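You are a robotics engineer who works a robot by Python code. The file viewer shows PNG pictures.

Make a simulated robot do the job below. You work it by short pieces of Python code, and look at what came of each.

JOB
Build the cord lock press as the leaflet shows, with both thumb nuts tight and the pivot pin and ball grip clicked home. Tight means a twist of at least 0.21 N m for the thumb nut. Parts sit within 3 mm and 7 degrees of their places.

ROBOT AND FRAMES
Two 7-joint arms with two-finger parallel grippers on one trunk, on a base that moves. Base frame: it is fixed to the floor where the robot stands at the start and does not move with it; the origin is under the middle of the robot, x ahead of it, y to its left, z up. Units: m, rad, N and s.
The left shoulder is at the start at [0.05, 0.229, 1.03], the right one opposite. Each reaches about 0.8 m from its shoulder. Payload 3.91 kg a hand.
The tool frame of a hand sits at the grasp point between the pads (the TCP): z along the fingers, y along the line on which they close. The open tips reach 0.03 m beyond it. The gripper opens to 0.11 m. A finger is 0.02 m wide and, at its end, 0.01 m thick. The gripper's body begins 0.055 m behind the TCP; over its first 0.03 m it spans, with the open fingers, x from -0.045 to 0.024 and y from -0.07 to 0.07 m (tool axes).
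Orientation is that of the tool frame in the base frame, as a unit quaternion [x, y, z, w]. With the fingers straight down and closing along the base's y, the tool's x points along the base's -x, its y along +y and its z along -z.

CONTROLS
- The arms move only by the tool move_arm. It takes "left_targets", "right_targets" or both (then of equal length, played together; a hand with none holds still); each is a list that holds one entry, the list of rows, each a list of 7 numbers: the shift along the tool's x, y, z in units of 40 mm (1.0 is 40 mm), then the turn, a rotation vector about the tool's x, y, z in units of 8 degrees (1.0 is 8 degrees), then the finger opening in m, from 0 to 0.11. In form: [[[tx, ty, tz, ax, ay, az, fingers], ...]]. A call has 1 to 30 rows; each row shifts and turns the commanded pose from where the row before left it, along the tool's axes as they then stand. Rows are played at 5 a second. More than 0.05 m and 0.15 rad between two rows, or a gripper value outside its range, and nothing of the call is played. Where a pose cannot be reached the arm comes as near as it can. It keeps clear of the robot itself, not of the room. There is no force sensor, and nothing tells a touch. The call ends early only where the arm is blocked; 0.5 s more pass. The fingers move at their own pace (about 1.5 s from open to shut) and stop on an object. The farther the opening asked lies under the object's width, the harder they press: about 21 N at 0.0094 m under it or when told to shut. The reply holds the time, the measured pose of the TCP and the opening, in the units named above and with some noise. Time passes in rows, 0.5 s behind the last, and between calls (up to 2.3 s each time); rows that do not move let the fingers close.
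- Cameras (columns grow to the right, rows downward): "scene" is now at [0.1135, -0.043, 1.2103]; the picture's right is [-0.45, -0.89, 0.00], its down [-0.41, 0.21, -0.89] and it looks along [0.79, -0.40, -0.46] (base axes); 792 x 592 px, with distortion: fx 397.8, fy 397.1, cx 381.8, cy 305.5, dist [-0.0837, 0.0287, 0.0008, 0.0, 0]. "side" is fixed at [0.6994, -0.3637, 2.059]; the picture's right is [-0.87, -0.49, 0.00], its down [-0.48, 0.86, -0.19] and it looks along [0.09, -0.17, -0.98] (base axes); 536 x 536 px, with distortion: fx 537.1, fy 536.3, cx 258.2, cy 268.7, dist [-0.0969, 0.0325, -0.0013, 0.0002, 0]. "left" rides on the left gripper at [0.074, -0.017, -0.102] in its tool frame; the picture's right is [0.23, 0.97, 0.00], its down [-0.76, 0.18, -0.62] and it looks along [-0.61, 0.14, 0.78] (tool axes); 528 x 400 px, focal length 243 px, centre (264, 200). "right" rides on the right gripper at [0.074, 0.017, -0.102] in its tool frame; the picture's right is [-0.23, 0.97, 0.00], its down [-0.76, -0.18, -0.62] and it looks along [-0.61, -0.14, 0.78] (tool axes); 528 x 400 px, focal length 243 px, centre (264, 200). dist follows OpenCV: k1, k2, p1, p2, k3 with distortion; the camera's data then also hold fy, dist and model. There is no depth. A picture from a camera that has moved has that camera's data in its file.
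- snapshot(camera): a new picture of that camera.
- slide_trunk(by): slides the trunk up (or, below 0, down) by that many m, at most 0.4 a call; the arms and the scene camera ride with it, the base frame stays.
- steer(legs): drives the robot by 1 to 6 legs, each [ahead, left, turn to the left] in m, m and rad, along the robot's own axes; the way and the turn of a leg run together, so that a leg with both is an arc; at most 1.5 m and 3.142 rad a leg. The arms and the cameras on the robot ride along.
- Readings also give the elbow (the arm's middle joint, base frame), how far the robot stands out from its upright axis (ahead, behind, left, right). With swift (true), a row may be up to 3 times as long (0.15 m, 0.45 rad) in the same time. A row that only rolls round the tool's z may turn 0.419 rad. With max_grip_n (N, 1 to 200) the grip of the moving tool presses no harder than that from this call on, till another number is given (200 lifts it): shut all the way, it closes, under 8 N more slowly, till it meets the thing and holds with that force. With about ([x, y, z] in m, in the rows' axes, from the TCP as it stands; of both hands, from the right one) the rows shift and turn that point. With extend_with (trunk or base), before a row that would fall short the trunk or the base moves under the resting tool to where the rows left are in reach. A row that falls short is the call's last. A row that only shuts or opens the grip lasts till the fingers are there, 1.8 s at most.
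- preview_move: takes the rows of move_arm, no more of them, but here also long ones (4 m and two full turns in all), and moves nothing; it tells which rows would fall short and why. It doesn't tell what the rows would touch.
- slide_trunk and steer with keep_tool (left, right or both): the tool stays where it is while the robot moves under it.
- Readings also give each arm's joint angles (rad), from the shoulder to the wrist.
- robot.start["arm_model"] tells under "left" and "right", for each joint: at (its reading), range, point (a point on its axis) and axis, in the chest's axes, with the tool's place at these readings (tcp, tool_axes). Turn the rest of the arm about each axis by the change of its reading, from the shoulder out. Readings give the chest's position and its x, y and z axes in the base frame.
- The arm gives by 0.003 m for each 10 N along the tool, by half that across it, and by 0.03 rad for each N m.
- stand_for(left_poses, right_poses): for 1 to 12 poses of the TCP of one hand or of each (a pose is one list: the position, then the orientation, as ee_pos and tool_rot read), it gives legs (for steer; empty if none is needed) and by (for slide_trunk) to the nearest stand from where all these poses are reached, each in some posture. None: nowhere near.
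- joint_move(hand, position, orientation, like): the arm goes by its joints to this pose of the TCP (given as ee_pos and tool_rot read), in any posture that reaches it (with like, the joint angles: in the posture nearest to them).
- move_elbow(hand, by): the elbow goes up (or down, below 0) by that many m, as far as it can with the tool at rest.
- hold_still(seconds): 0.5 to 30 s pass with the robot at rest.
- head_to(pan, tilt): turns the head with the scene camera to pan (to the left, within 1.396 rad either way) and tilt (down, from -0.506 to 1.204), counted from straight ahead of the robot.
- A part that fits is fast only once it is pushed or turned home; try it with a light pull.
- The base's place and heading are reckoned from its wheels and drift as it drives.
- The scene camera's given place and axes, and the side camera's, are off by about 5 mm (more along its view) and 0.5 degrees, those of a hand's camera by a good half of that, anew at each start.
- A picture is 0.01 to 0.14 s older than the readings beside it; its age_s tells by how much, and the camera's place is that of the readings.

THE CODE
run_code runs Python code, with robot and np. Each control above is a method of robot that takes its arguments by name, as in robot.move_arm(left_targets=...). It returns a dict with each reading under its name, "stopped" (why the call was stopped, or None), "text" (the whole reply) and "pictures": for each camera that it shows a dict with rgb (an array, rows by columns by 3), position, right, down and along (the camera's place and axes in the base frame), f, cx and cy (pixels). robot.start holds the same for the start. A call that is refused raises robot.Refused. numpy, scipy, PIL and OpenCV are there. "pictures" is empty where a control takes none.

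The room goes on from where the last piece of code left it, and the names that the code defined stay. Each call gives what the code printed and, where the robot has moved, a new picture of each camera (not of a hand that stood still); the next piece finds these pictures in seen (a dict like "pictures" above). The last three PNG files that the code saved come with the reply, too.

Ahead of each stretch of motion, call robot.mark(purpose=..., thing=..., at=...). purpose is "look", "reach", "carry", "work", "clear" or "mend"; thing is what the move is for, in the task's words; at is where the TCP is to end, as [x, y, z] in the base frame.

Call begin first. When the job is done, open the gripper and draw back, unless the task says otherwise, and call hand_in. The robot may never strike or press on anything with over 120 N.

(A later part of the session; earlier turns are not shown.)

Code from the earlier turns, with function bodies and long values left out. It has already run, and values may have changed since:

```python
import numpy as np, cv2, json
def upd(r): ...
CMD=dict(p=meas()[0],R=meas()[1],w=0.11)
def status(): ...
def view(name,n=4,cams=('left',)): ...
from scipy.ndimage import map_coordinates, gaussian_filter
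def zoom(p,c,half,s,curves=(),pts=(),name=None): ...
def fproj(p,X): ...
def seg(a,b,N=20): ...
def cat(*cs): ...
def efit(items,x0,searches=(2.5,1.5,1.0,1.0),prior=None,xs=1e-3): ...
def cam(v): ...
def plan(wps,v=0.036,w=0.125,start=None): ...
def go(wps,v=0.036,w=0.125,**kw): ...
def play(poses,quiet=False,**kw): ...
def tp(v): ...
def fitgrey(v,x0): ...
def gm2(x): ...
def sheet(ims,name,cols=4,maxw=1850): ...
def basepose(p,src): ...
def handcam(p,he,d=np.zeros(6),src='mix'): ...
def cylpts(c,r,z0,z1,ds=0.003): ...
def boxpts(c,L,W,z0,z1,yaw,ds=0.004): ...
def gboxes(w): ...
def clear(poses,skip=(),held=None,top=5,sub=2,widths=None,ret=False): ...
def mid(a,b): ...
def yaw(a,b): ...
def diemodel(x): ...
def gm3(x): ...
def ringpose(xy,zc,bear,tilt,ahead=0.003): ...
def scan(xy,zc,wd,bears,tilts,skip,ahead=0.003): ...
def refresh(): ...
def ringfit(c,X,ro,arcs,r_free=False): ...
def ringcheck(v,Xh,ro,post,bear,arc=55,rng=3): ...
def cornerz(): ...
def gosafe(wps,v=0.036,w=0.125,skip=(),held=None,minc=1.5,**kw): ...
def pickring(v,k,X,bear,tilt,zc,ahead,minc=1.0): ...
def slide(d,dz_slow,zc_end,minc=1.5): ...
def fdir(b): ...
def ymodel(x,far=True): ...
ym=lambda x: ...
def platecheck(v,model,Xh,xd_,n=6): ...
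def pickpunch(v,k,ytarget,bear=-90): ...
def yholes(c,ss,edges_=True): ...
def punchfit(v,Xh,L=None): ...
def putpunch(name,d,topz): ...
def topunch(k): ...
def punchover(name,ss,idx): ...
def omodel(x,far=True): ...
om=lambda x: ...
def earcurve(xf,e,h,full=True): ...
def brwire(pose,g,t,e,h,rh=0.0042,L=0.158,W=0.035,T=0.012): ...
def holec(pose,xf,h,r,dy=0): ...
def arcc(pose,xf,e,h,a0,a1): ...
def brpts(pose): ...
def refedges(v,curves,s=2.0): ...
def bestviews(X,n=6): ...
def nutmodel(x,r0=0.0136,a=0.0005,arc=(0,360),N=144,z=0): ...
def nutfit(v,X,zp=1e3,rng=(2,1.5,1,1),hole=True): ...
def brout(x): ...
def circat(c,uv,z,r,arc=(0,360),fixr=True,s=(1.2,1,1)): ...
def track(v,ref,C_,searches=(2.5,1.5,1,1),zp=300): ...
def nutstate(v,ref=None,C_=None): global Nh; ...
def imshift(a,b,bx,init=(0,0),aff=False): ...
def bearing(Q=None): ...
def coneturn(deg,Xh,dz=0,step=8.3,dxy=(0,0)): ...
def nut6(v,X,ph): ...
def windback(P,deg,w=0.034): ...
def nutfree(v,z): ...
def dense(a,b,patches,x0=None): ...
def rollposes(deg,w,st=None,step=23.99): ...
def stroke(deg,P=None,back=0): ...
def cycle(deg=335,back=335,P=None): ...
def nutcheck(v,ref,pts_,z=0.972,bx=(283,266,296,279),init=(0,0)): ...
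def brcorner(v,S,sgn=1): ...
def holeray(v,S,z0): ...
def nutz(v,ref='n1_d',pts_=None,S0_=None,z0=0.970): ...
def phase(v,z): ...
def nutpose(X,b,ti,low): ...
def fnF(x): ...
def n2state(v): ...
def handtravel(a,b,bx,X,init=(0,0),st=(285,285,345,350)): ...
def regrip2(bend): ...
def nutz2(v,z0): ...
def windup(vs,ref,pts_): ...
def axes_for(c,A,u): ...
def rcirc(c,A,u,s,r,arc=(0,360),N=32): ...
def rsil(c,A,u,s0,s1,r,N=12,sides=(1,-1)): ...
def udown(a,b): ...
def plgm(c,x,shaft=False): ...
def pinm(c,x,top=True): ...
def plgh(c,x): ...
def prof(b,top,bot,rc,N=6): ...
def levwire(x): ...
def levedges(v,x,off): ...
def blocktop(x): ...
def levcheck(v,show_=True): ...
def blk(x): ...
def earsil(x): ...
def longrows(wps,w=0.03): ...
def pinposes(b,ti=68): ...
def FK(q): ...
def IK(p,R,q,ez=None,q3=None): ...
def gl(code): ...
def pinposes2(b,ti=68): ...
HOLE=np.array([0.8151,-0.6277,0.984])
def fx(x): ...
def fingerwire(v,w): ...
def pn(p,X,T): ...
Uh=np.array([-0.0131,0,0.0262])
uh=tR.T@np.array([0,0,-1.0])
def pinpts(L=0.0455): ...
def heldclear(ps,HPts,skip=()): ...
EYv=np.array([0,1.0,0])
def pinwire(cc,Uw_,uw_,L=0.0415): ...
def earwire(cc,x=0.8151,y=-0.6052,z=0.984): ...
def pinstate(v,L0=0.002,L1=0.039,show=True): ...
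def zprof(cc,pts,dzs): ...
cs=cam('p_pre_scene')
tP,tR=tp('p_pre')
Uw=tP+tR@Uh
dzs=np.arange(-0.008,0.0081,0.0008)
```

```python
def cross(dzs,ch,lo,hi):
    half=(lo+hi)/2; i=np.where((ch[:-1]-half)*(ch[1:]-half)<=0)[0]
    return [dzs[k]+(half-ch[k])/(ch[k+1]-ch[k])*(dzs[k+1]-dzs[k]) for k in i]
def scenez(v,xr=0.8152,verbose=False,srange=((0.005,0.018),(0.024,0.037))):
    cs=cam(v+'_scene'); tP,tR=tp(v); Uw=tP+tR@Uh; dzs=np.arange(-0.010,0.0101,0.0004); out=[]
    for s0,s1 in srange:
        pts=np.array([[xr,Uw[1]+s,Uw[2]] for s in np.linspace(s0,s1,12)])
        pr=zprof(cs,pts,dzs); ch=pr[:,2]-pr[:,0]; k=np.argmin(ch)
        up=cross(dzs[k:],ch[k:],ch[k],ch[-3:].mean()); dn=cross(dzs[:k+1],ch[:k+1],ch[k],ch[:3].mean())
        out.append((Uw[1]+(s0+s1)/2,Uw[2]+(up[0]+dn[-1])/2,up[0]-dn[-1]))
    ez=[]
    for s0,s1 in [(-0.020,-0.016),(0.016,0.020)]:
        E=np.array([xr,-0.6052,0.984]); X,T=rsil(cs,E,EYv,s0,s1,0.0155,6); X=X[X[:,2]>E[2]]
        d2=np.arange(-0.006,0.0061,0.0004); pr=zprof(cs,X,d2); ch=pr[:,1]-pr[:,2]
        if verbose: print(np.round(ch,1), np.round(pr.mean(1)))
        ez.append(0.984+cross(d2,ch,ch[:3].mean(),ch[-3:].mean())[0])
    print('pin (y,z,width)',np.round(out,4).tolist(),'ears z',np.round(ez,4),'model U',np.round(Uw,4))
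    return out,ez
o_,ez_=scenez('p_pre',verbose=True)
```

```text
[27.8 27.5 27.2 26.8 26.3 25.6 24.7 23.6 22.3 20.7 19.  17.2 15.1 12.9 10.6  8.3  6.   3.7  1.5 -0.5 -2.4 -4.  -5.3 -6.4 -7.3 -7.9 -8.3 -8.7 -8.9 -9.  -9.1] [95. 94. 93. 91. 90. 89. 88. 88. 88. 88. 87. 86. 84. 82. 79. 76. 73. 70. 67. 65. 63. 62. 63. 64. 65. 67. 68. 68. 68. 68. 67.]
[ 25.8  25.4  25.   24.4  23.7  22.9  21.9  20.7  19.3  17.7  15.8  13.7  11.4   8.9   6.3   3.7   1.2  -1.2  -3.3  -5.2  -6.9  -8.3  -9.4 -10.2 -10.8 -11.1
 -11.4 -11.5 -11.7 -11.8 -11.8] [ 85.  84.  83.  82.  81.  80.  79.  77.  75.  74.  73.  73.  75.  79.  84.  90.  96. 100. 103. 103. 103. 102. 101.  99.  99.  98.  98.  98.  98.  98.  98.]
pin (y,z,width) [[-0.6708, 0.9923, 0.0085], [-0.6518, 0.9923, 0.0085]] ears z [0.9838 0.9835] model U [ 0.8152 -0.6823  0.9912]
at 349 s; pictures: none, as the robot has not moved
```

```python
p0=CMD['p'].copy()
wp=[(p0+[0,0.002,-0.0082],None,None,0.006),(p0+[0,0.008,-0.0085],None,None,0.004)]
ps=plan(wp); print(len(ps))
print(robot.preview_move(left_targets=[longrows([(a,CMD['R']) for a,_,_,_ in wp]+[(p0+[0,0.03,-0.0085],CMD['R']),(p0+[0,0.065,-0.0085],CMD['R'])],w=0.0)])['text'])
play(ps)
upd(robot.hold_still(seconds=0.5)); status()
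view('p_a',4,cams=('left','scene'))
A_,u_,E_=pinstate('p_a')
o_,ez_=scenez('p_a',srange=((0.004,0.012),(0.028,0.036)))
```

```text
5
every row is in reach
t 350.5 tcp [ 0.8151 -0.6949  1.0044] err mm [ 1.5 -0.9 -1.7] rot mrad [-2.7  2.  -4. ] w 0.0166 q [1.41, 0.89, -1.22, 0.899, -1.929, 1.925, -0.517] elb [0.6583, -0.4925, 1.1586] chest [0.1345, -0.464, 1.1844]  
t 351.0 tcp [ 0.8154 -0.6945  1.0044] err mm [ 1.8 -0.5 -1.7] rot mrad [-1.1  0.4 -2.8] w 0.0166 q [1.41, 0.89, -1.22, 0.897, -1.929, 1.927, -0.518] elb [0.6583, -0.4925, 1.1586] chest [0.1345, -0.464, 1.1844]  
p_a U [ 0.8146 -0.6746  0.9826] dir [ 0.005   0.9999 -0.0117] tip [ 0.8148 -0.6301  0.9821] hole [ 0.8147 -0.6277  0.9842] | tip-hole mm [ 0.  -2.4 -2.1] axis at face mm [ 0.1  0.  -2.1] rms 0.18 0.10
pin (y,z,width) [[-0.6666, 0.9845, 0.0082], [-0.6426, 0.9838, 0.0083]] ears z [0.9839 0.9834] model U [ 0.8148 -0.6746  0.9832]
at 351 s; pictures: scene, left, side, a.png
```

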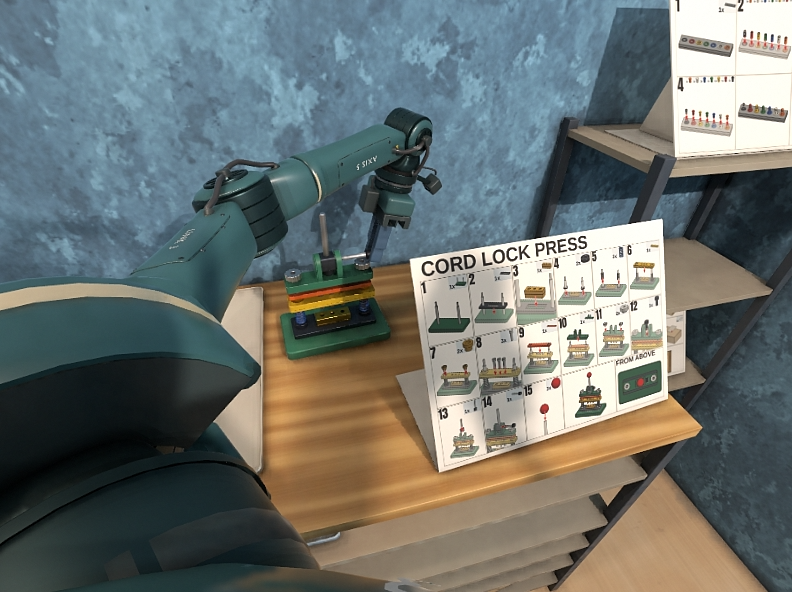

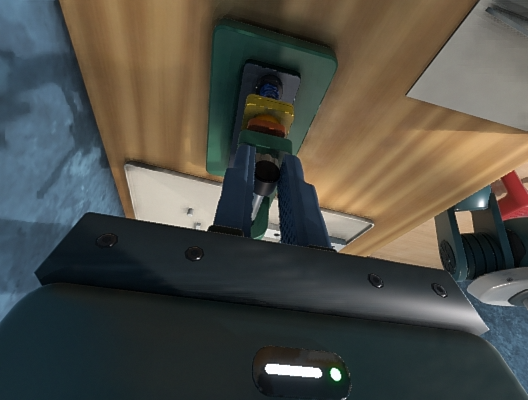

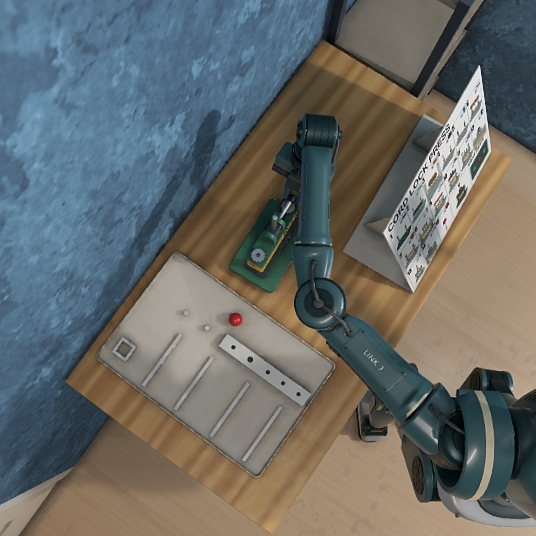

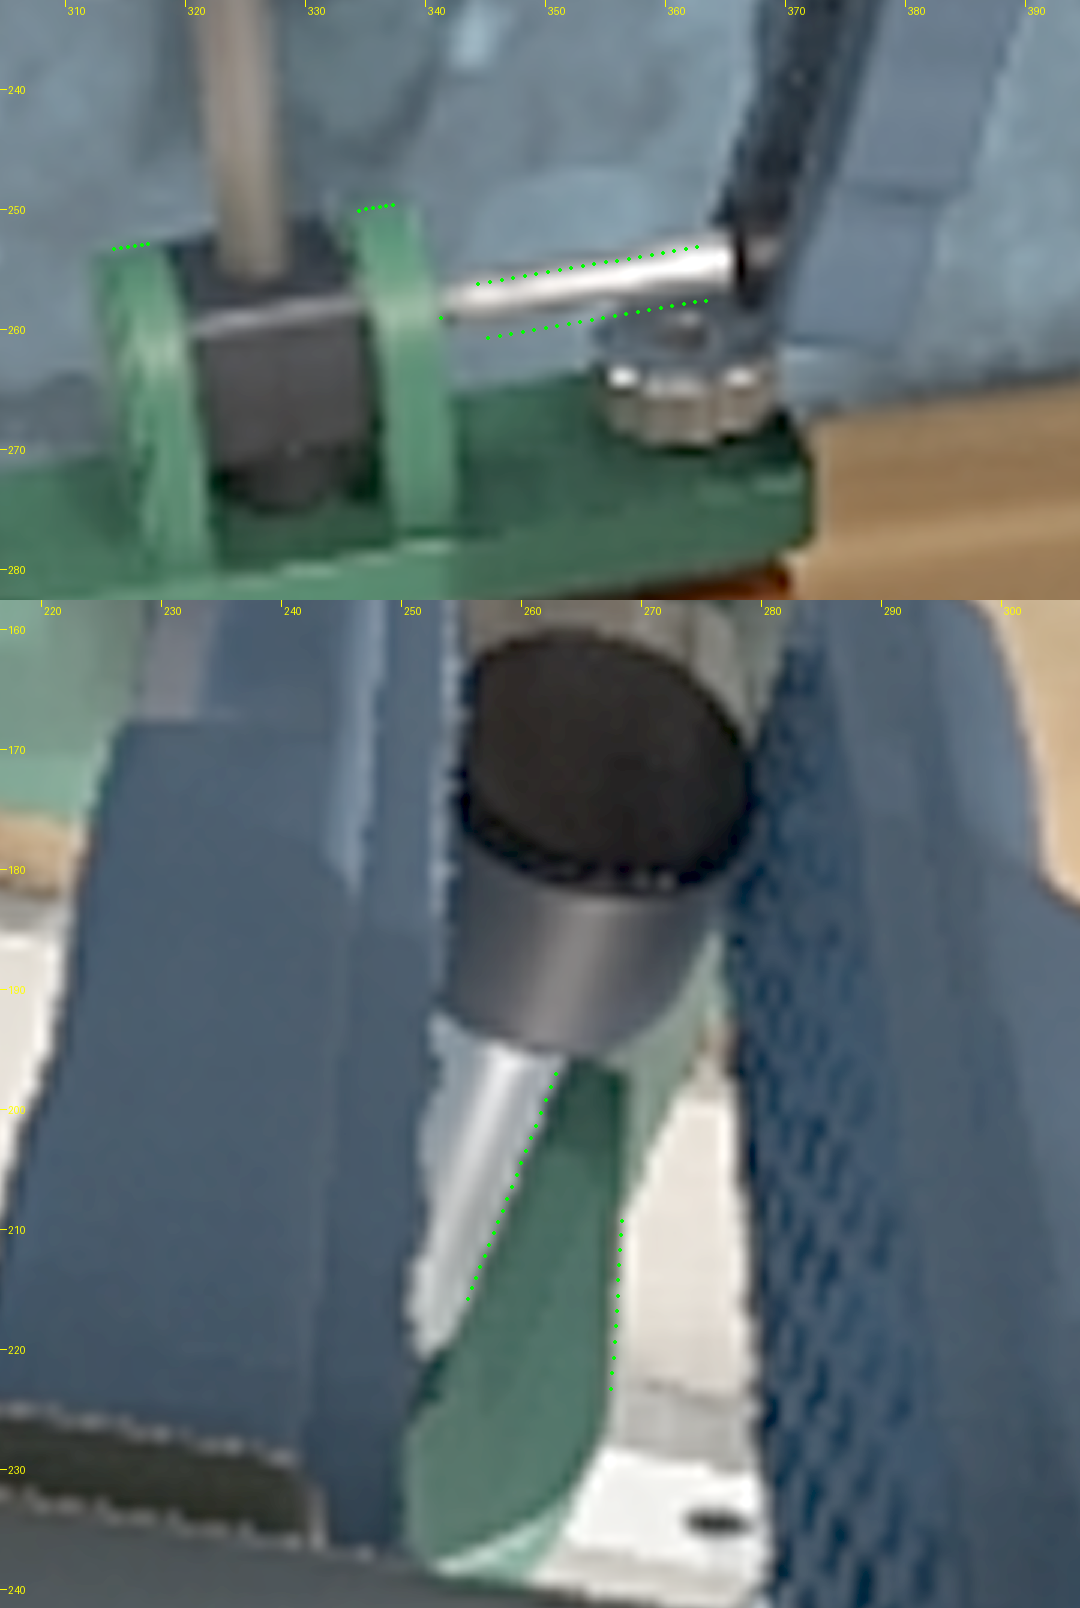

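```python
p1=CMD['p']+np.array([0,0.021,0.0002])
go([(p1,None,None,0.004)])
upd(robot.hold_still(seconds=0.5)); status()
view('p_b',4,cams=('left','scene'))
cs=cam('p_b_scene'); c=cam('p_b'); cs['gam']=0.7; c['gam']=0.55
tP,tR=tp('p_b'); print('U',tP+tR@Uh)
print('base shift',imshift('p_a_scene','p_b_scene',(285,300,385,358)),'rod',imshift('p_a_scene','p_b_scene',(316,208,332,245)),'bracket',imshift('p_a_scene','p_b_scene',(284,266,312,292)))
sheet([zoom(cs,(340,245),(45,38),11),zoom(c,(262,200),(45,42),11)],'a.png',cols=1)
```

```text
t 352.7 tcp [ 0.8148 -0.6741  1.0044] err mm [ 1.2 -1.1 -1.9] rot mrad [-1.1  0.4 -2.8] w 0.0166 q [1.384, 0.969, -1.208, 0.997, -1.904, 1.934, -0.496] elb [0.6644, -0.4658, 1.1574] chest [0.1345, -0.4639, 1.1844]  
t 353.2 tcp [ 0.8148 -0.6743  1.0044] err mm [ 1.2 -1.3 -1.9] rot mrad [-1.1  0.4 -2.8] w 0.0166 q [1.384, 0.967, -1.208, 0.995, -1.906, 1.934, -0.496] elb [0.6652, -0.467, 1.1558] chest [0.1344, -0.4639, 1.1844]  
U [ 0.8148 -0.6538  0.9832]
base shift (array([0.013 , 0.0079]), np.float64(0.7504592358328654)) rod (array([ 0., -0.]), np.float64(2.6669419739506566)) bracket (array([0., 0.]), np.float64(0.721509624716905))
at 353 s; pictures: scene, left, side, a.png
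```

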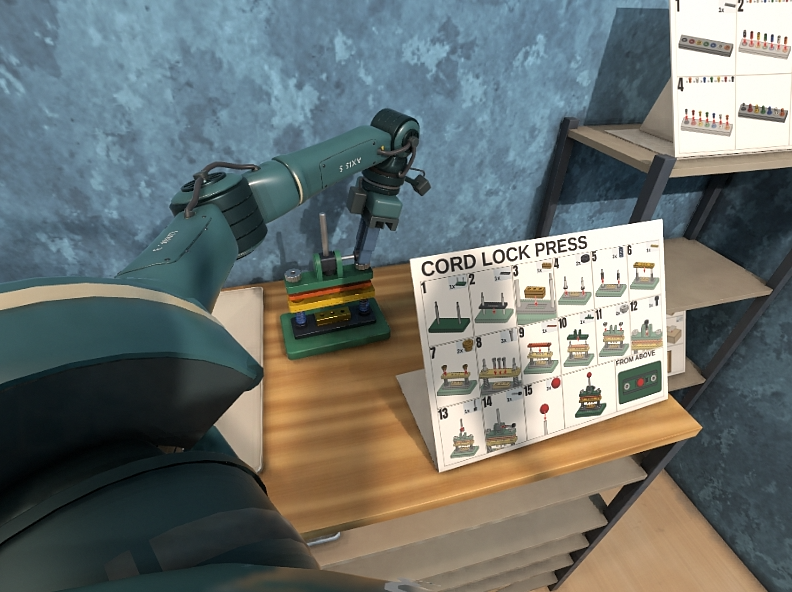

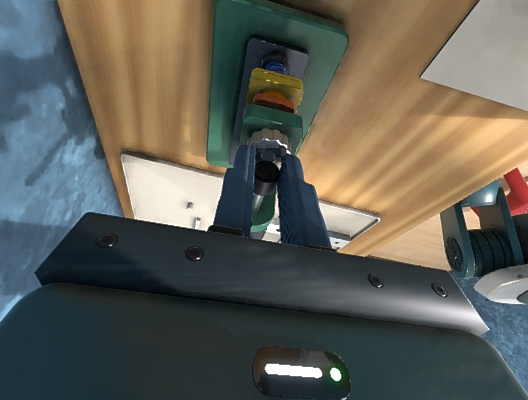

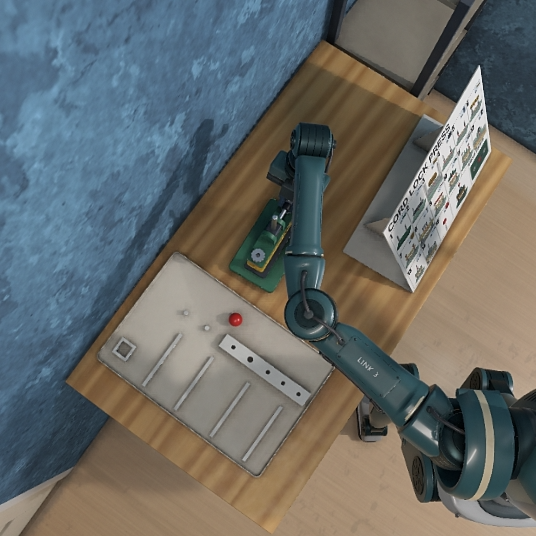

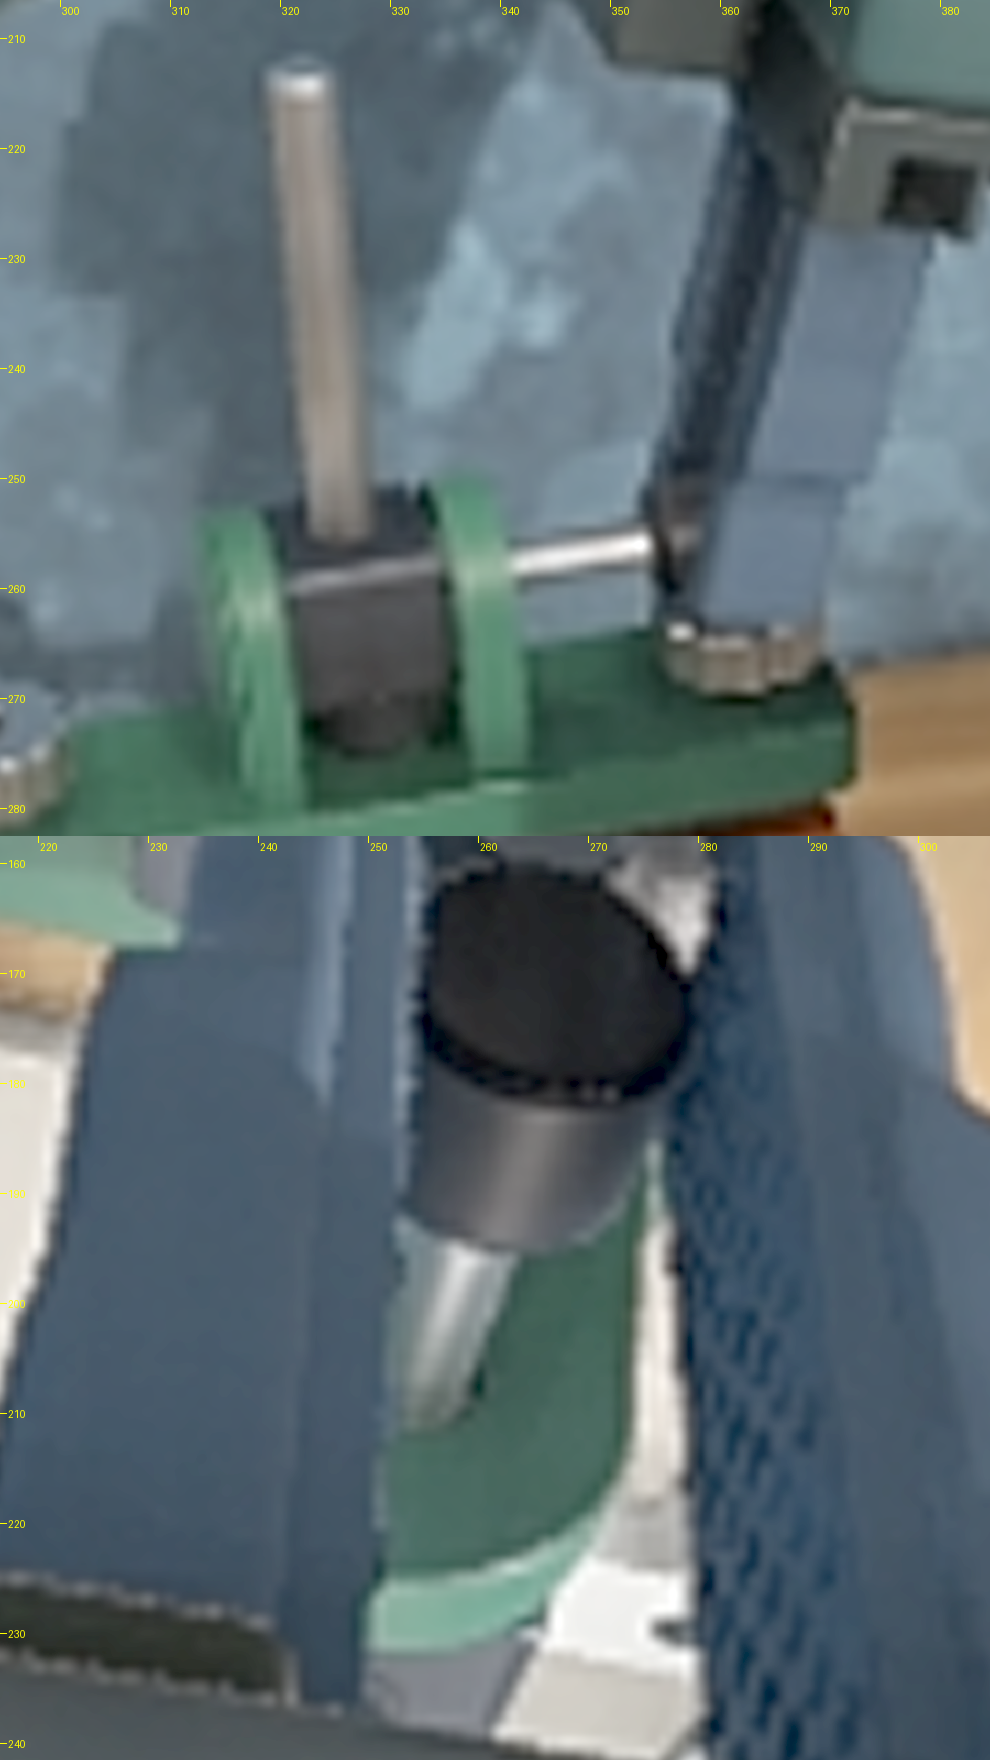

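```python
p2=CMD['p']+np.array([0,0.0265,0.0])
robot.mark(purpose='work',thing='pivot pin',at=[float(a) for a in p2])
go([(p2,None,None,0.004)])
upd(robot.hold_still(seconds=0.5)); status()
view('p_c',4,cams=('left','scene'))
def pinlook(v,ref='p_a'):
    cs=cam(v+'_scene'); c=cam(v); cs['gam']=0.7; c['gam']=0.55
    tP,tR=tp(v); print('U by joints',np.round(tP+tR@Uh,4),'cmd U',np.round(CMD['p']+CMD['R']@Uh,4))
    print('base shift',imshift(ref+'_scene',v+'_scene',(285,300,385,358))[0],'rod',imshift(ref+'_scene',v+'_scene',(316,208,332,245))[0],'bracket',imshift(ref+'_scene',v+'_scene',(284,266,312,292))[0])
    print('pin in hand px',imshift('p_a',v,(257,164,277,192))[0])
    sheet([zoom(cs,(340,245),(45,38),11),zoom(c,(262,190),(45,42),11)],'a.png',cols=1)
pinlook('p_c')
```

```text
t 355.2 tcp [ 0.8148 -0.6529  1.0037] err mm [ 1.2 -6.4 -2.6] rot mrad [-11.1  -3.2  -7.6] w 0.0166 q [1.356, 1.056, -1.194, 1.107, -1.874, 1.929, -0.478] elb [0.6669, -0.4402, 1.1536] chest [0.134, -0.4654, 1.1841]  
t 355.7 tcp [ 0.8148 -0.6526  1.0037] err mm [ 1.2 -6.1 -2.6] rot mrad [-12.5  -1.8  -7.4] w 0.0166 q [1.354, 1.058, -1.192, 1.108, -1.874, 1.929, -0.478] elb [0.6669, -0.4402, 1.1536] chest [0.1341, -0.4654, 1.1841]  
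U by joints [ 0.8147 -0.6309  0.9828] cmd U [ 0.8136 -0.6267  0.9847]
base shift [-0.3772  0.0303] rod [-1.6845 -8.4783] bracket [-0.422 -0.011]
pin in hand px [-0.0239 -0.0169]
at 356 s; pictures: scene, left, side, a.png
```

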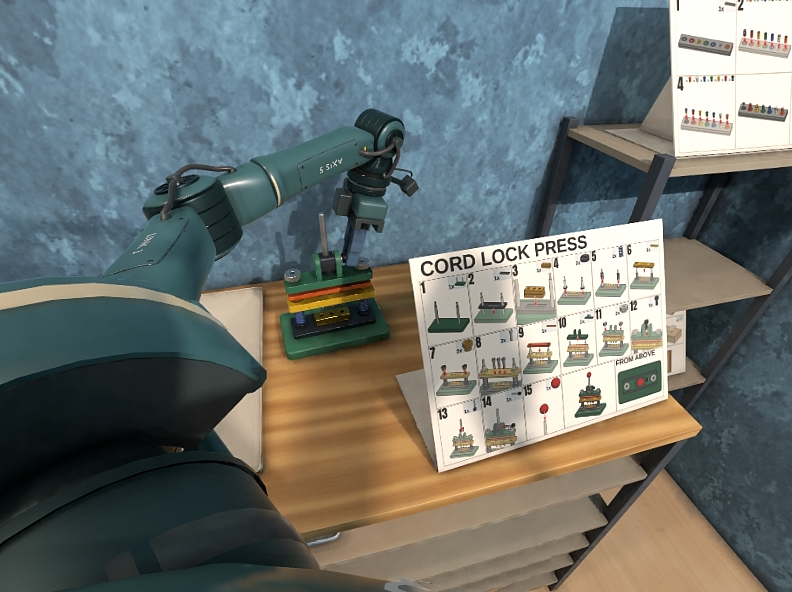

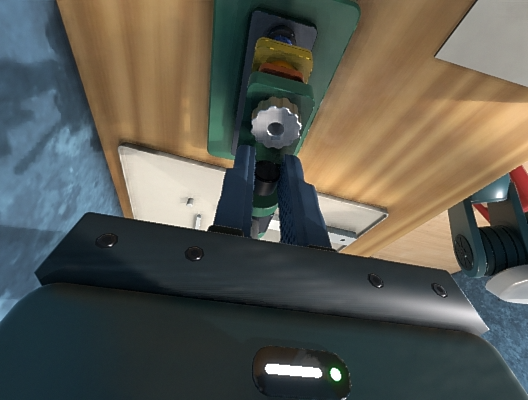

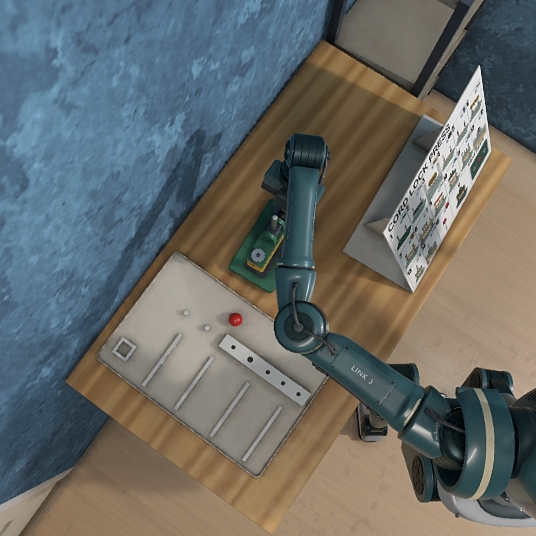

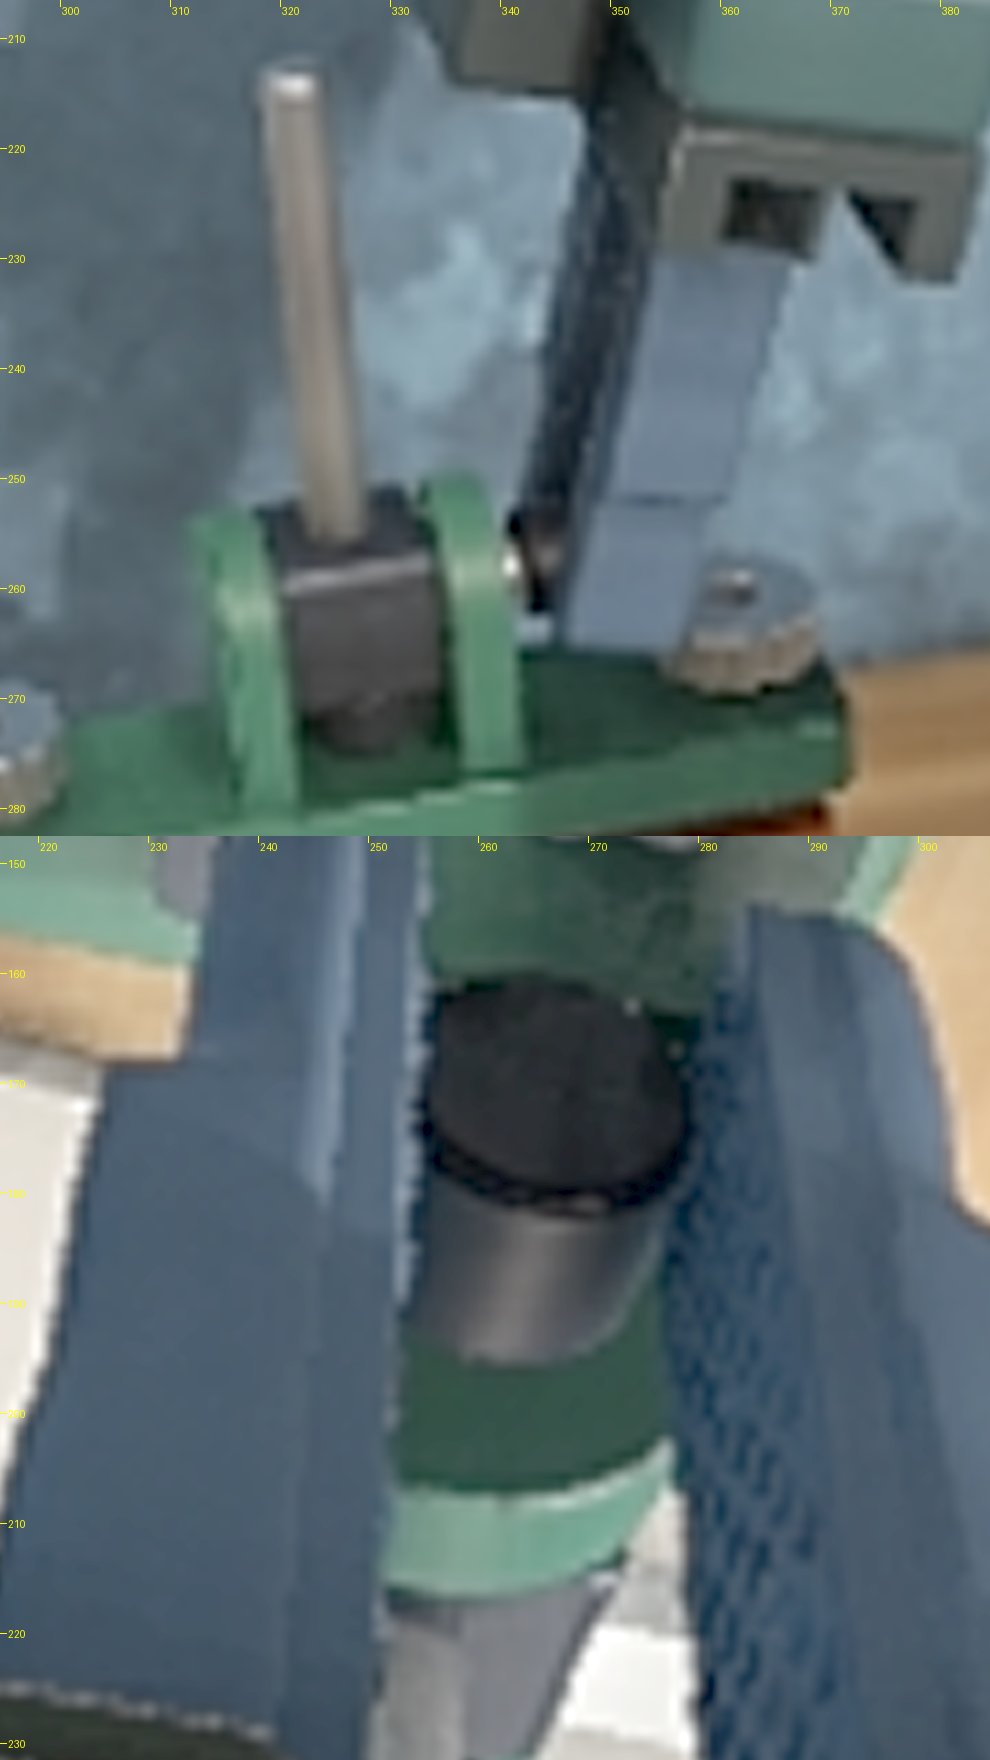

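```python
def bgcheck(ref,v):
    for nm_,bx_ in [('base',(285,320,385,358)),('bracket',(284,266,312,292)),('leaflet',(420,250,560,330)),('leaflet low',(440,400,560,460)),('tray rim',(250,410,275,470)),('shelf',(560,120,680,200))]:
        print('  ',nm_,np.round(imshift(ref+'_scene',v+'_scene',bx_)[0],2))
bgcheck('p_b','p_c')
print(cam('p_b_scene')['position'],cam('p_c_scene')['position'])
def yprof(cc,P0,dys,dzs=(-0.002,0,0.002)):
    im=np.asarray(cc['f32'],float); out=[]
    for dy in dys:
        uv=fproj(cc,np.array([P0+[0,dy,dz] for dz in dzs])); out.append([map_coordinates(im[...,k],[uv[:,1],uv[:,0]],order=3).mean() for k in range(3)])
    return np.array(out)
def gap(v):
    # hand picture: nut 2 gives the true place of the hand against the press
    c=cam(v); tP,tR=tp(v)
    xn=nutfit(v,np.array([0.8153,-0.6668,0.9704]),zp=3e4)
    return xn
print(gap('p_c'))
```

```text
6],
       [284.4414, 145.3328],
       [285.398 , 145.2146],
       [286.4426, 145.1877],
       [287.5517, 145.1143],
       [288.6577, 144.9516],
       [289.6829, 144.6682],
       [290.4183, 143.9997],
       [291.0463, 143.3863],
       [291.9038, 142.8575],
       [292.3014, 141.9972],
       [292.86  , 141.2628],
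       [292.9865, 140.3386],
       [293.5514, 139.6391],
       [294.3309, 139.0628],
       [295.3452, 138.7302],
       [296.2649, 138.0874],
       [297.3359, 137.7293],
       [297.9165, 136.842 ],
       [298.1178, 135.975 ],
       [298.9656, 135.344 ],
       [299.1882, 134.367 ],
       [299.1197, 133.3792],
       [299.0433, 132.4716],
       [299.0201, 131.6989],
       [299.0627, 130.983 ],
       [299.2402, 130.1597],
       [299.9558, 129.464 ],
       [300.7774, 128.7004],
       [301.065 , 127.5411],
       [301.1422, 126.4404],
       [301.2617, 125.4295],
       [301.1291, 124.3292],
       [300.6933, 123.2121],
       [299.8516, 122.4352],
       [298.9493, 121.8757],
       [298.258 , 121.2673],
       [298.0283, 120.4828],
       [297.9688, 119.668 ],
       [297.9447, 118.7186],
       [297.953 , 117.6292],
       [297.9178, 116.4574],
       [297.2942, 115.4275],
       [296.7107, 114.4188],
       [295.7261, 113.7064],
       [294.6073, 113.1019],
       [293.3341, 112.947 ],
       [292.2462, 112.4403],
       [291.2975, 112.0291],
       [290.4239, 111.6797],
       [289.8646, 110.913 ],
       [289.1722, 110.1246],
       [288.7465, 108.9883],
       [287.9037, 108.0257],
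       [286.7424, 107.3964],
       [285.5301, 106.9848],
       [284.2492, 106.8193],
       [282.891 , 106.6343],
       [281.6082, 106.9991],
       [280.486 , 107.7052],
       [279.3387, 107.9078],
       [278.211 , 107.9556],
       [277.1102, 107.6401],
       [276.1541, 106.8422],
       [275.141 , 106.0049],
       [273.8252, 105.7521],
       [272.5149, 105.9293],
       [271.3532, 106.0657],
       [270.2509, 106.434 ],
       [269.1895, 107.0011],
       [268.332 , 107.8593],
       [267.6032, 108.8161],
       [266.5516, 109.2832],
       [265.589 , 109.8136],
       [264.468 , 109.9908],
       [263.2689, 110.0047],
       [262.0174, 109.9821],
       [260.7721, 110.0707],
       [259.7187, 110.6006],
       [258.8387, 111.1838],
       [258.1039, 111.9249],
       [257.5294, 112.8571],
       [257.0659, 113.8738],
       [256.9265, 114.925 ],
       [256.5193, 115.7971],
       [256.0229, 116.5571],
       [255.4016, 117.3212],
       [254.5754, 118.0249],
       [253.6157, 118.5952],
       [252.5765, 119.0301],
       [251.8791, 119.8049],
       [251.1977, 120.6271],
       [251.0563, 121.7023],
       [251.1004, 122.833 ],
       [267.2607, 127.3572],
       [267.7277, 128.6052],
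       [268.0269, 129.7142],
       [268.555 , 130.7179],
       [269.0904, 131.7234],
       [269.8771, 132.5959],
       [270.9355, 133.1827],
       [271.9284, 133.904 ],
       [273.1688, 134.1414],
       [274.3843, 134.4259],
       [275.6389, 134.711 ],
       [276.938 , 134.7488],
       [278.2747, 134.7359],
       [279.6093, 134.5111],
       [280.8052, 133.9263],
       [281.7065, 132.9852],
       [282.4247, 131.9715],
       [283.0261, 130.9383],
       [283.2255, 129.7846],
       [283.2686, 128.6656],
       [283.1889, 127.5583],
       [282.9827, 126.4269],
       [282.3681, 125.4145],
       [281.514 , 124.5538],
       [280.512 , 123.8293],
       [279.4841, 123.0586],
       [278.2021, 122.7263],
       [276.9613, 122.0902],
       [275.5748, 121.9847],
       [274.1787, 122.0044],
       [272.7827, 122.1597],
       [271.5391, 122.7467],
       [270.2064, 123.164 ],
       [269.1562, 124.0117],
       [268.1842, 124.94  ],
       [267.6907, 126.153 ]])], 'curve': array([[251.951 , 123.6995],
       [252.2945, 124.6623],
       [252.5133, 125.5675],
       [252.5208, 126.4249],
       [252.3014, 127.2604],
       [251.915 , 128.1036],
       [251.4798, 128.9744],
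       [251.1381, 129.8742],
       [251.0164, 130.7854],
       [251.1902, 131.6778],
       [251.6642, 132.5211],
       [252.3728, 133.2974],
       [253.1999, 134.0099],
       [254.0116, 134.6841],
       [254.6934, 135.3601],
       [255.1809, 136.0798],
       [255.4753, 136.8704],
       [255.6409, 137.7328],
       [255.7828, 138.6374],
       [256.0159, 139.5303],
       [256.4314, 140.3483],
       [257.0737, 141.0376],
       [257.9307, 141.5711],
       [258.9414, 141.9591],
       [260.0151, 142.2485],
       [261.0582, 142.5119],
       [261.9999, 142.8278],
       [262.8103, 143.2569],
       [263.5052, 143.822 ],
       [264.1367, 144.4993],
       [264.7741, 145.2231],
       [265.4811, 145.9033],
       [266.2972, 146.4506],
       [267.2289, 146.8015],
       [268.2519, 146.9366],
       [269.3221, 146.887 ],
       [270.3914, 146.7273],
       [271.4237, 146.5563],
       [272.405 , 146.4694],
       [273.3448, 146.5317],
       [274.2697, 146.758 ],
       [275.2098, 147.1078],
       [276.1854, 147.4972],
       [277.1978, 147.8226],
       [278.2281, 147.9896],
       [279.2443, 147.939 ],
       [280.2136, 147.6619],
       [281.1159, 147.2018],
       [281.954 , 146.6429],
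       [282.7554, 146.0865],
       [283.5655, 145.6235],
       [284.4324, 145.3081],
       [285.3889, 145.1438],
       [286.4378, 145.0833],
       [287.5464, 145.0438],
       [288.6527, 144.9321],
       [289.6813, 144.6708],
       [290.5659, 144.2185],
       [291.27  , 143.5798],
       [291.8015, 142.8018],
       [292.2141, 141.959 ],
       [292.5958, 141.1319],
       [293.0444, 140.3837],
       [293.6383, 139.7439],
       [294.4106, 139.2018],
       [295.3353, 138.7137],
       [296.3317, 138.2181],
       [297.2836, 137.6563],
       [298.0717, 136.9893],
       [298.6067, 136.2076],
       [298.8561, 135.3312],
       [298.856 , 134.4003],
       [298.7039, 133.4608],
       [298.533 , 132.5486],
       [298.4747, 131.679 ],
       [298.6207, 130.8446],
       [298.9957, 130.0208],
       [299.5485, 129.1781],
       [300.165 , 128.2955],
       [300.6989, 127.37  ],
       [301.0122, 126.419 ],
       [301.0137, 125.4743],
       [300.6856, 124.5698],
       [300.0882, 123.7274],
       [299.3437, 122.946 ],
       [298.6002, 122.1991],
       [297.9905, 121.4417],
       [297.5946, 120.6254],
       [297.4191, 119.7162],
       [297.3972, 118.7098],
       [297.4092, 117.6381],
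       [297.3169, 116.5646],
       [297.0025, 115.5686],
       [296.4021, 114.7215],
       [295.5219, 114.0629],
       [294.4341, 113.5847],
       [293.2527, 113.2299],
       [292.0984, 112.9064],
       [291.0637, 112.5136],
       [290.1903, 111.9719],
       [289.4613, 111.2483],
       [288.8126, 110.3695],
       [288.1548, 109.4188],
       [287.4025, 108.5163],
       [286.4995, 107.7865],
       [285.4338, 107.3215],
       [284.2375, 107.1523],
       [282.9719, 107.2372],
       [281.7041, 107.4722],
       [280.4848, 107.7211],
       [279.3337, 107.8539],
       [278.2379, 107.7837],
       [277.1622, 107.4905],
       [276.0662, 107.0277],
       [274.9227, 106.5087],
       [273.7306, 106.0761],
       [272.5165, 105.8618],
       [271.3257, 105.9489],
       [270.2039, 106.3476],
       [269.1781, 106.9927],
       [268.2431, 107.764 ],
       [267.3605, 108.5226],
       [266.4703, 109.1496],
       [265.5106, 109.5774],
       [264.4411, 109.806 ],
       [263.2603, 109.8993],
       [262.0126, 109.9656],
       [260.78  , 110.1258],
       [259.6603, 110.4784],
       [258.7368, 111.0724],
       [258.0509, 111.8954],
       [257.5855, 112.881 ],
       [257.2668, 113.9311],
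       [256.9838, 114.9461],
       [256.6203, 115.8522],
       [256.0885, 116.6193],
       [255.3567, 117.2643],
       [254.4615, 117.8412],
       [253.5008, 118.4217],
       [252.6085, 119.0719],
       [251.9165, 119.8329],
       [251.5169, 120.7112],
       [251.434 , 121.6803],
       [251.6164, 122.6931],
       [251.951 , 123.6995]]), 'uv': array([275.6044, 128.638 ])})
at 356 s; pictures: none, as the robot has not moved
```

```python
bgcheck('p_b','p_c')
print(cam('p_b_scene')['position'],cam('p_c_scene')['position'])
def gap(v):
    tP,tR=tp(v); U=tP+tR@Uh
    xn=nutfit(v,np.array([0.8153,-0.6668,0.9704]),zp=3e4)[0]
    print(v,'nut',np.round(xn[:4],4),'U',np.round(U,4),'U - nut y mm %.1f (home 39.1)'%((U[1]-xn[1])*1e3),'dz %.1f'%((U[2]-xn[2])*1e3))
gap('p_c')
def edgey(v):
    cs=cam(v+'_scene'); dys=np.arange(-0.03,0.012,0.001)
    pr=yprof(cs,np.array([0.8152,-0.6277,0.984]),dys)
    for dy,p_ in zip(dys,pr): print('%5.1f'%(dy*1e3),np.round(p_).astype(int),end=' | ')
    print()
edgey('p_c'); edgey('p_b')
```

```text
base [-0.39  0.03]
   bracket [-0.3  -0.05]
   leaflet [-0.53 -0.1 ]
   leaflet low [-0.31  0.01]
   tray rim [-0.5 -0. ]
   shelf [-0.08 -0.53]
[ 0.2211 -0.5141  1.3458] [ 0.2216 -0.5155  1.3457]
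p_c nut [ 0.8147 -0.6658  0.9704 -0.1217] U [ 0.8147 -0.6309  0.9828] U - nut y mm 34.8 (home 39.1) dz 12.4
-30.0 [ 76  95 114] | -29.0 [ 76  95 114] | -28.0 [ 76  95 113] | -27.0 [ 76  95 113] | -26.0 [ 76  95 113] | -25.0 [ 76  96 114] | -24.0 [ 76  95 114] | -23.0 [ 76  95 113] | -22.0 [ 76  95 113] | -21.0 [ 76  95 113] | -20.0 [ 76  95 113] | -19.0 [ 78  97 114] | -18.0 [ 80  98 114] | -17.0 [ 77  94 110] | -16.0 [69 84 99] | -15.0 [55 68 81] | -14.0 [40 51 62] | -13.0 [31 40 48] | -12.0 [33 39 45] | -11.0 [43 47 50] | -10.0 [54 55 57] |  -9.0 [59 59 59] |  -8.0 [54 52 52] |  -7.0 [37 35 34] |  -6.0 [24 22 21] |  -5.0 [46 45 42] |  -4.0 [115 118 112] |  -3.0 [163 171 162] |  -2.0 [138 153 138] |  -1.0 [105 128 109] |   0.0 [108 135 113] |   1.0 [113 144 120] |   2.0 [111 143 118] |   3.0 [108 140 115] |   4.0 [109 141 116] |   5.0 [118 148 125] |   6.0 [114 142 121] |   7.0 [ 84 108  91] |   8.0 [50 68 56] |   9.0 [36 48 41] |  10.0 [43 50 47] |  11.0 [58 61 61] | 
-30.0 [74 73 73] | -29.0 [67 65 65] | -28.0 [41 40 39] | -27.0 [22 21 20] | -26.0 [39 38 36] | -25.0 [103 102 101] | -24.0 [175 174 173] | -23.0 [194 193 192] | -22.0 [183 182 181] | -21.0 [182 180 178] | -20.0 [184 181 180] | -19.0 [178 177 175] | -18.0 [172 171 169] | -17.0 [169 168 166] | -16.0 [168 168 167] | -15.0 [170 170 170] | -14.0 [172 173 173] | -13.0 [173 176 176] | -12.0 [174 177 177] | -11.0 [175 178 179] | -10.0 [177 180 181] |  -9.0 [177 180 181] |  -8.0 [173 176 177] |  -7.0 [167 170 170] |  -6.0 [161 164 164] |  -5.0 [159 165 163] |  -4.0 [156 165 160] |  -3.0 [144 159 150] |  -2.0 [130 153 139] |  -1.0 [121 150 131] |   0.0 [115 149 126] |   1.0 [114 150 125] |   2.0 [114 151 125] |   3.0 [114 150 125] |   4.0 [118 154 129] |   5.0 [121 155 131] |   6.0 [110 140 120] |   7.0 [ 83 108  91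] |   8.0 [50 68 56] |   9.0 [38 49 43] |  10.0 [53 59 57] |  11.0 [65 68 69] |
at 356 s; pictures: none, as the robot has not moved
```

```python
p3=CMD['p']+np.array([0,0.0035,0.0])
robot.mark(purpose='work',thing='pivot pin',at=[float(a) for a in p2])
go([(p3,None,None,0.002)])
upd(robot.hold_still(seconds=0.5)); status()
view('p_d',4,cams=('left','scene'))
pinlook('p_d'); bgcheck('p_b','p_d'); gap('p_d')
```

```text
t 356.9 tcp [ 0.8139 -0.6482  1.0058] err mm [ 0.3 -5.2 -0.5] rot mrad [-12.5  -1.8  -7.4] w 0.0166 q [1.351, 1.07, -1.19, 1.121, -1.869, 1.927, -0.476] elb [0.6681, -0.4358, 1.1576] chest [0.1339, -0.4652, 1.1841]  
t 357.4 tcp [ 0.8139 -0.6482  1.0058] err mm [ 0.3 -5.2 -0.5] rot mrad [-12.5  -1.8  -7.4] w 0.0166 q [1.351, 1.07, -1.19, 1.121, -1.869, 1.927, -0.476] elb [0.6681, -0.4358, 1.1576] chest [0.1339, -0.4652, 1.1841]  
U by joints [ 0.8148 -0.6271  0.9835] cmd U [ 0.8136 -0.6232  0.9847]
base shift [-0.272   0.0292] rod [-0.0418 -1.2277] bracket [-0.2451 -0.0111]
pin in hand px [0.0774 0.1777]
   base [-0.33  0.03]
   bracket [-0.11 -0.01]
   leaflet [-0.47 -0.09]
   leaflet low [-0.27 -0.  ]
   tray rim [-0.47 -0.23]
   shelf [-0.1 -0.4]
p_d nut [ 0.8147 -0.6652  0.9704 -0.1053] U [ 0.8148 -0.6271  0.9835] U - nut y mm 38.1 (home 39.1) dz 13.1
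at 357 s; pictures: scene, left, side, a.png
```

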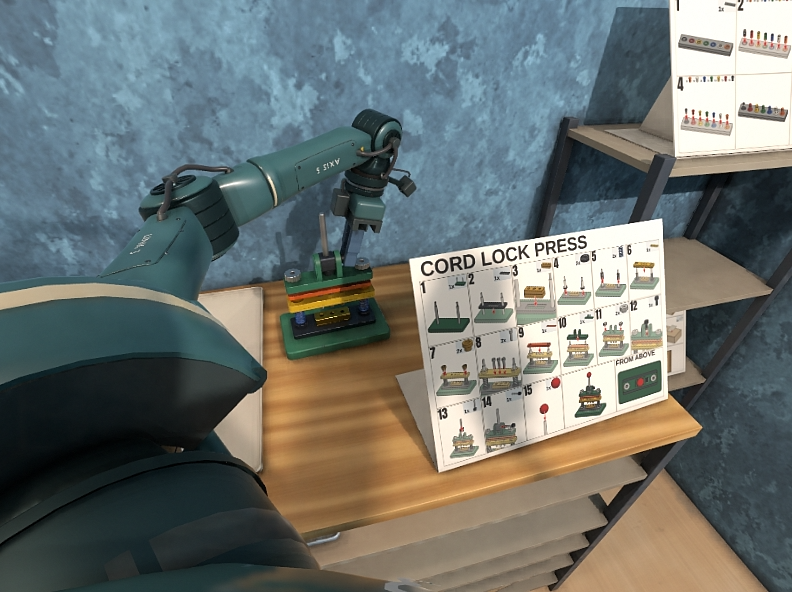

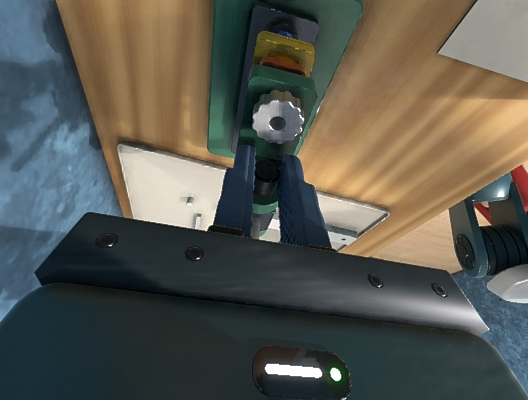

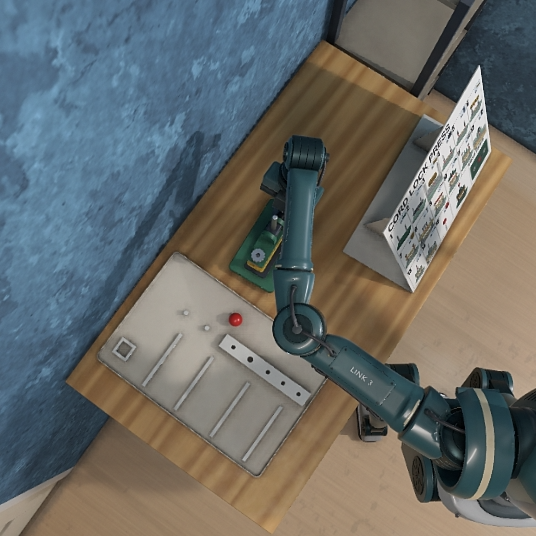

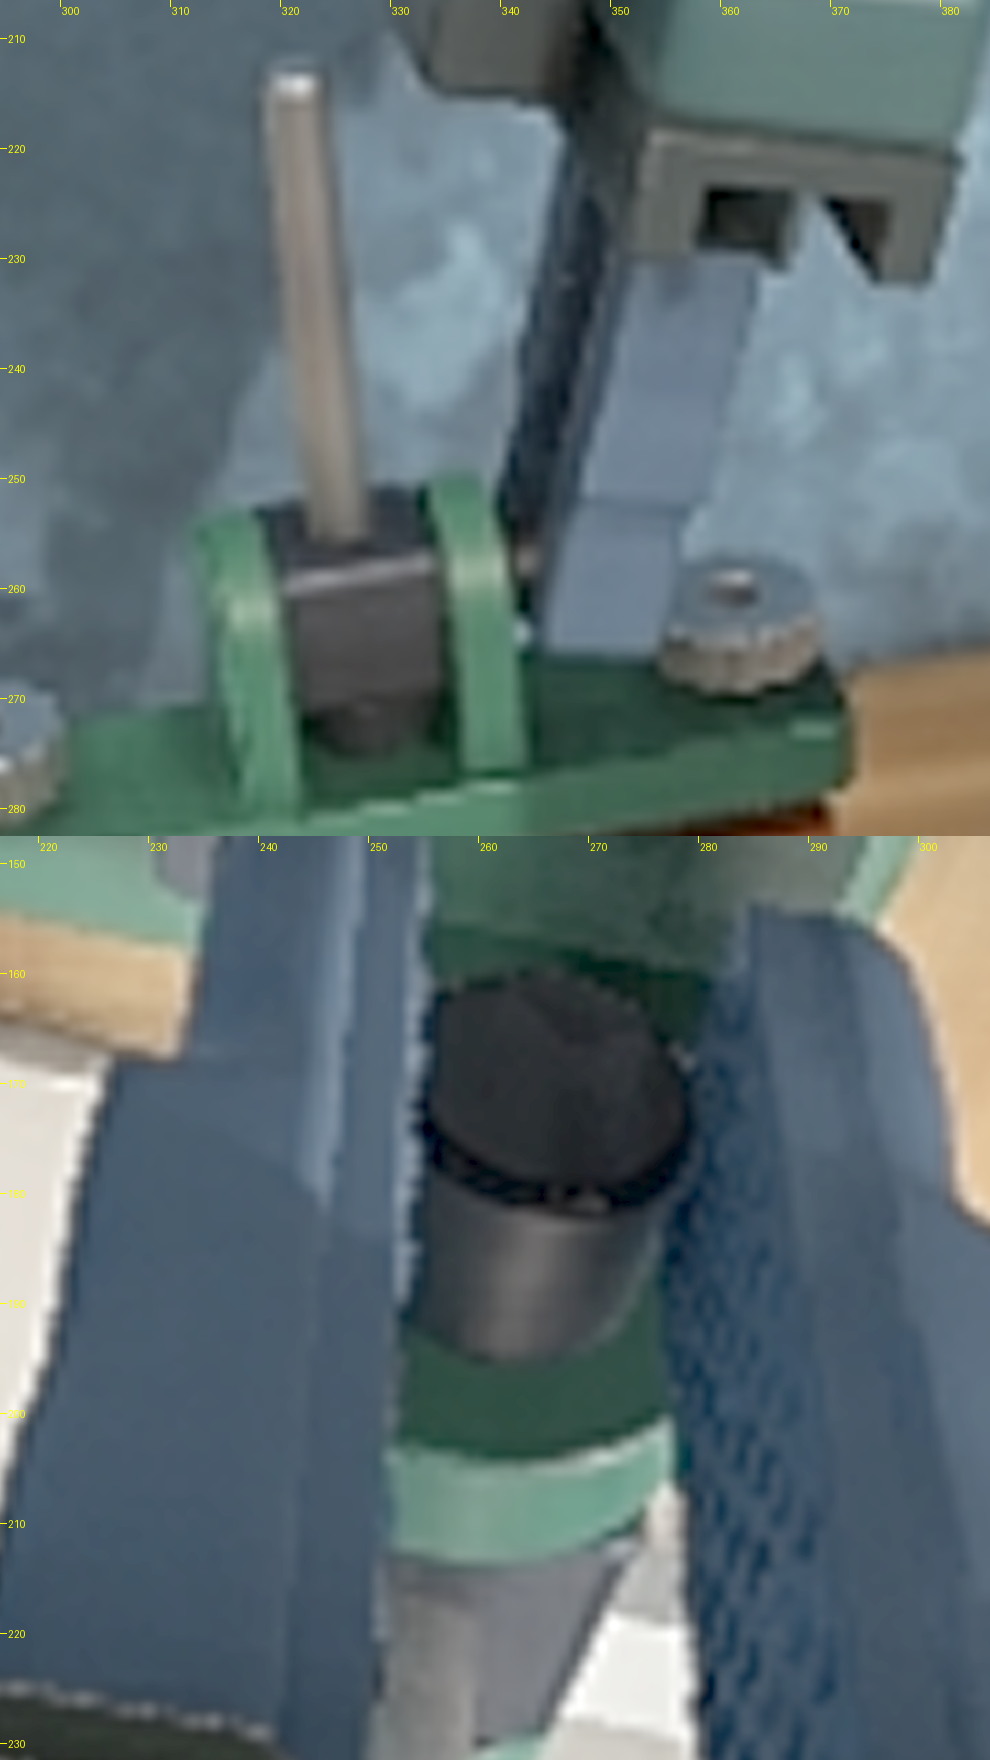

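```python
p4=CMD['p']+np.array([0,0.003,0.0])
go([(p4,None,None,0.002)])
upd(robot.hold_still(seconds=0.5)); status()
view('p_e',4,cams=('left','scene'))
pinlook('p_e'); bgcheck('p_b','p_e'); gap('p_e')
for a_,b_ in [('p_c','p_d'),('p_d','p_e')]:
    print(a_,b_,'ear in hand picture',imshift(a_,b_,(255,198,274,218),init=(0,-2))[0],'nut',imshift(a_,b_,(252,100,304,146),init=(0.5,-2))[0])
```

```text
t 358.3 tcp [ 0.8138 -0.6481  1.0058] err mm [ 0.2 -8.1 -0.5] rot mrad [-15.5  -1.6  -8.8] w 0.0166 q [1.349, 1.075, -1.19, 1.129, -1.868, 1.925, -0.475] elb [0.6693, -0.4315, 1.1543] chest [0.1342, -0.4658, 1.1841]  
t 358.8 tcp [ 0.8138 -0.6481  1.0058] err mm [ 0.2 -8.1 -0.5] rot mrad [-15.5  -1.6  -8.8] w 0.0166 q [1.349, 1.075, -1.189, 1.129, -1.868, 1.923, -0.476] elb [0.6693, -0.4315, 1.1543] chest [0.1341, -0.4657, 1.1841]  
U by joints [ 0.8145 -0.6258  0.9837] cmd U [ 0.8136 -0.6202  0.9847]
base shift [-0.4396  0.0193] rod [-0.4638 -4.6827] bracket [-0.5031 -0.004 ]
pin in hand px [0.0148 0.1645]
   base [-0.44  0.03]
   bracket [-0.57  0.  ]
   leaflet [-0.74 -0.15]
   leaflet low [0. 0.]
   tray rim [-0.72 -0.18]
   shelf [-0.14 -0.66]
p_e nut [ 0.8156 -0.6661  0.9704  0.3103] U [ 0.8145 -0.6258  0.9837] U - nut y mm 40.3 (home 39.1) dz 13.3
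p_c p_d ear in hand picture [ 0.2685 -2.8732] nut [ 1.6977 -5.7971]
p_d p_e ear in hand picture [ 0.1069 -0.0655] nut [-0.1104 -0.2204]
at 359 s; pictures: scene, side, a.png
```

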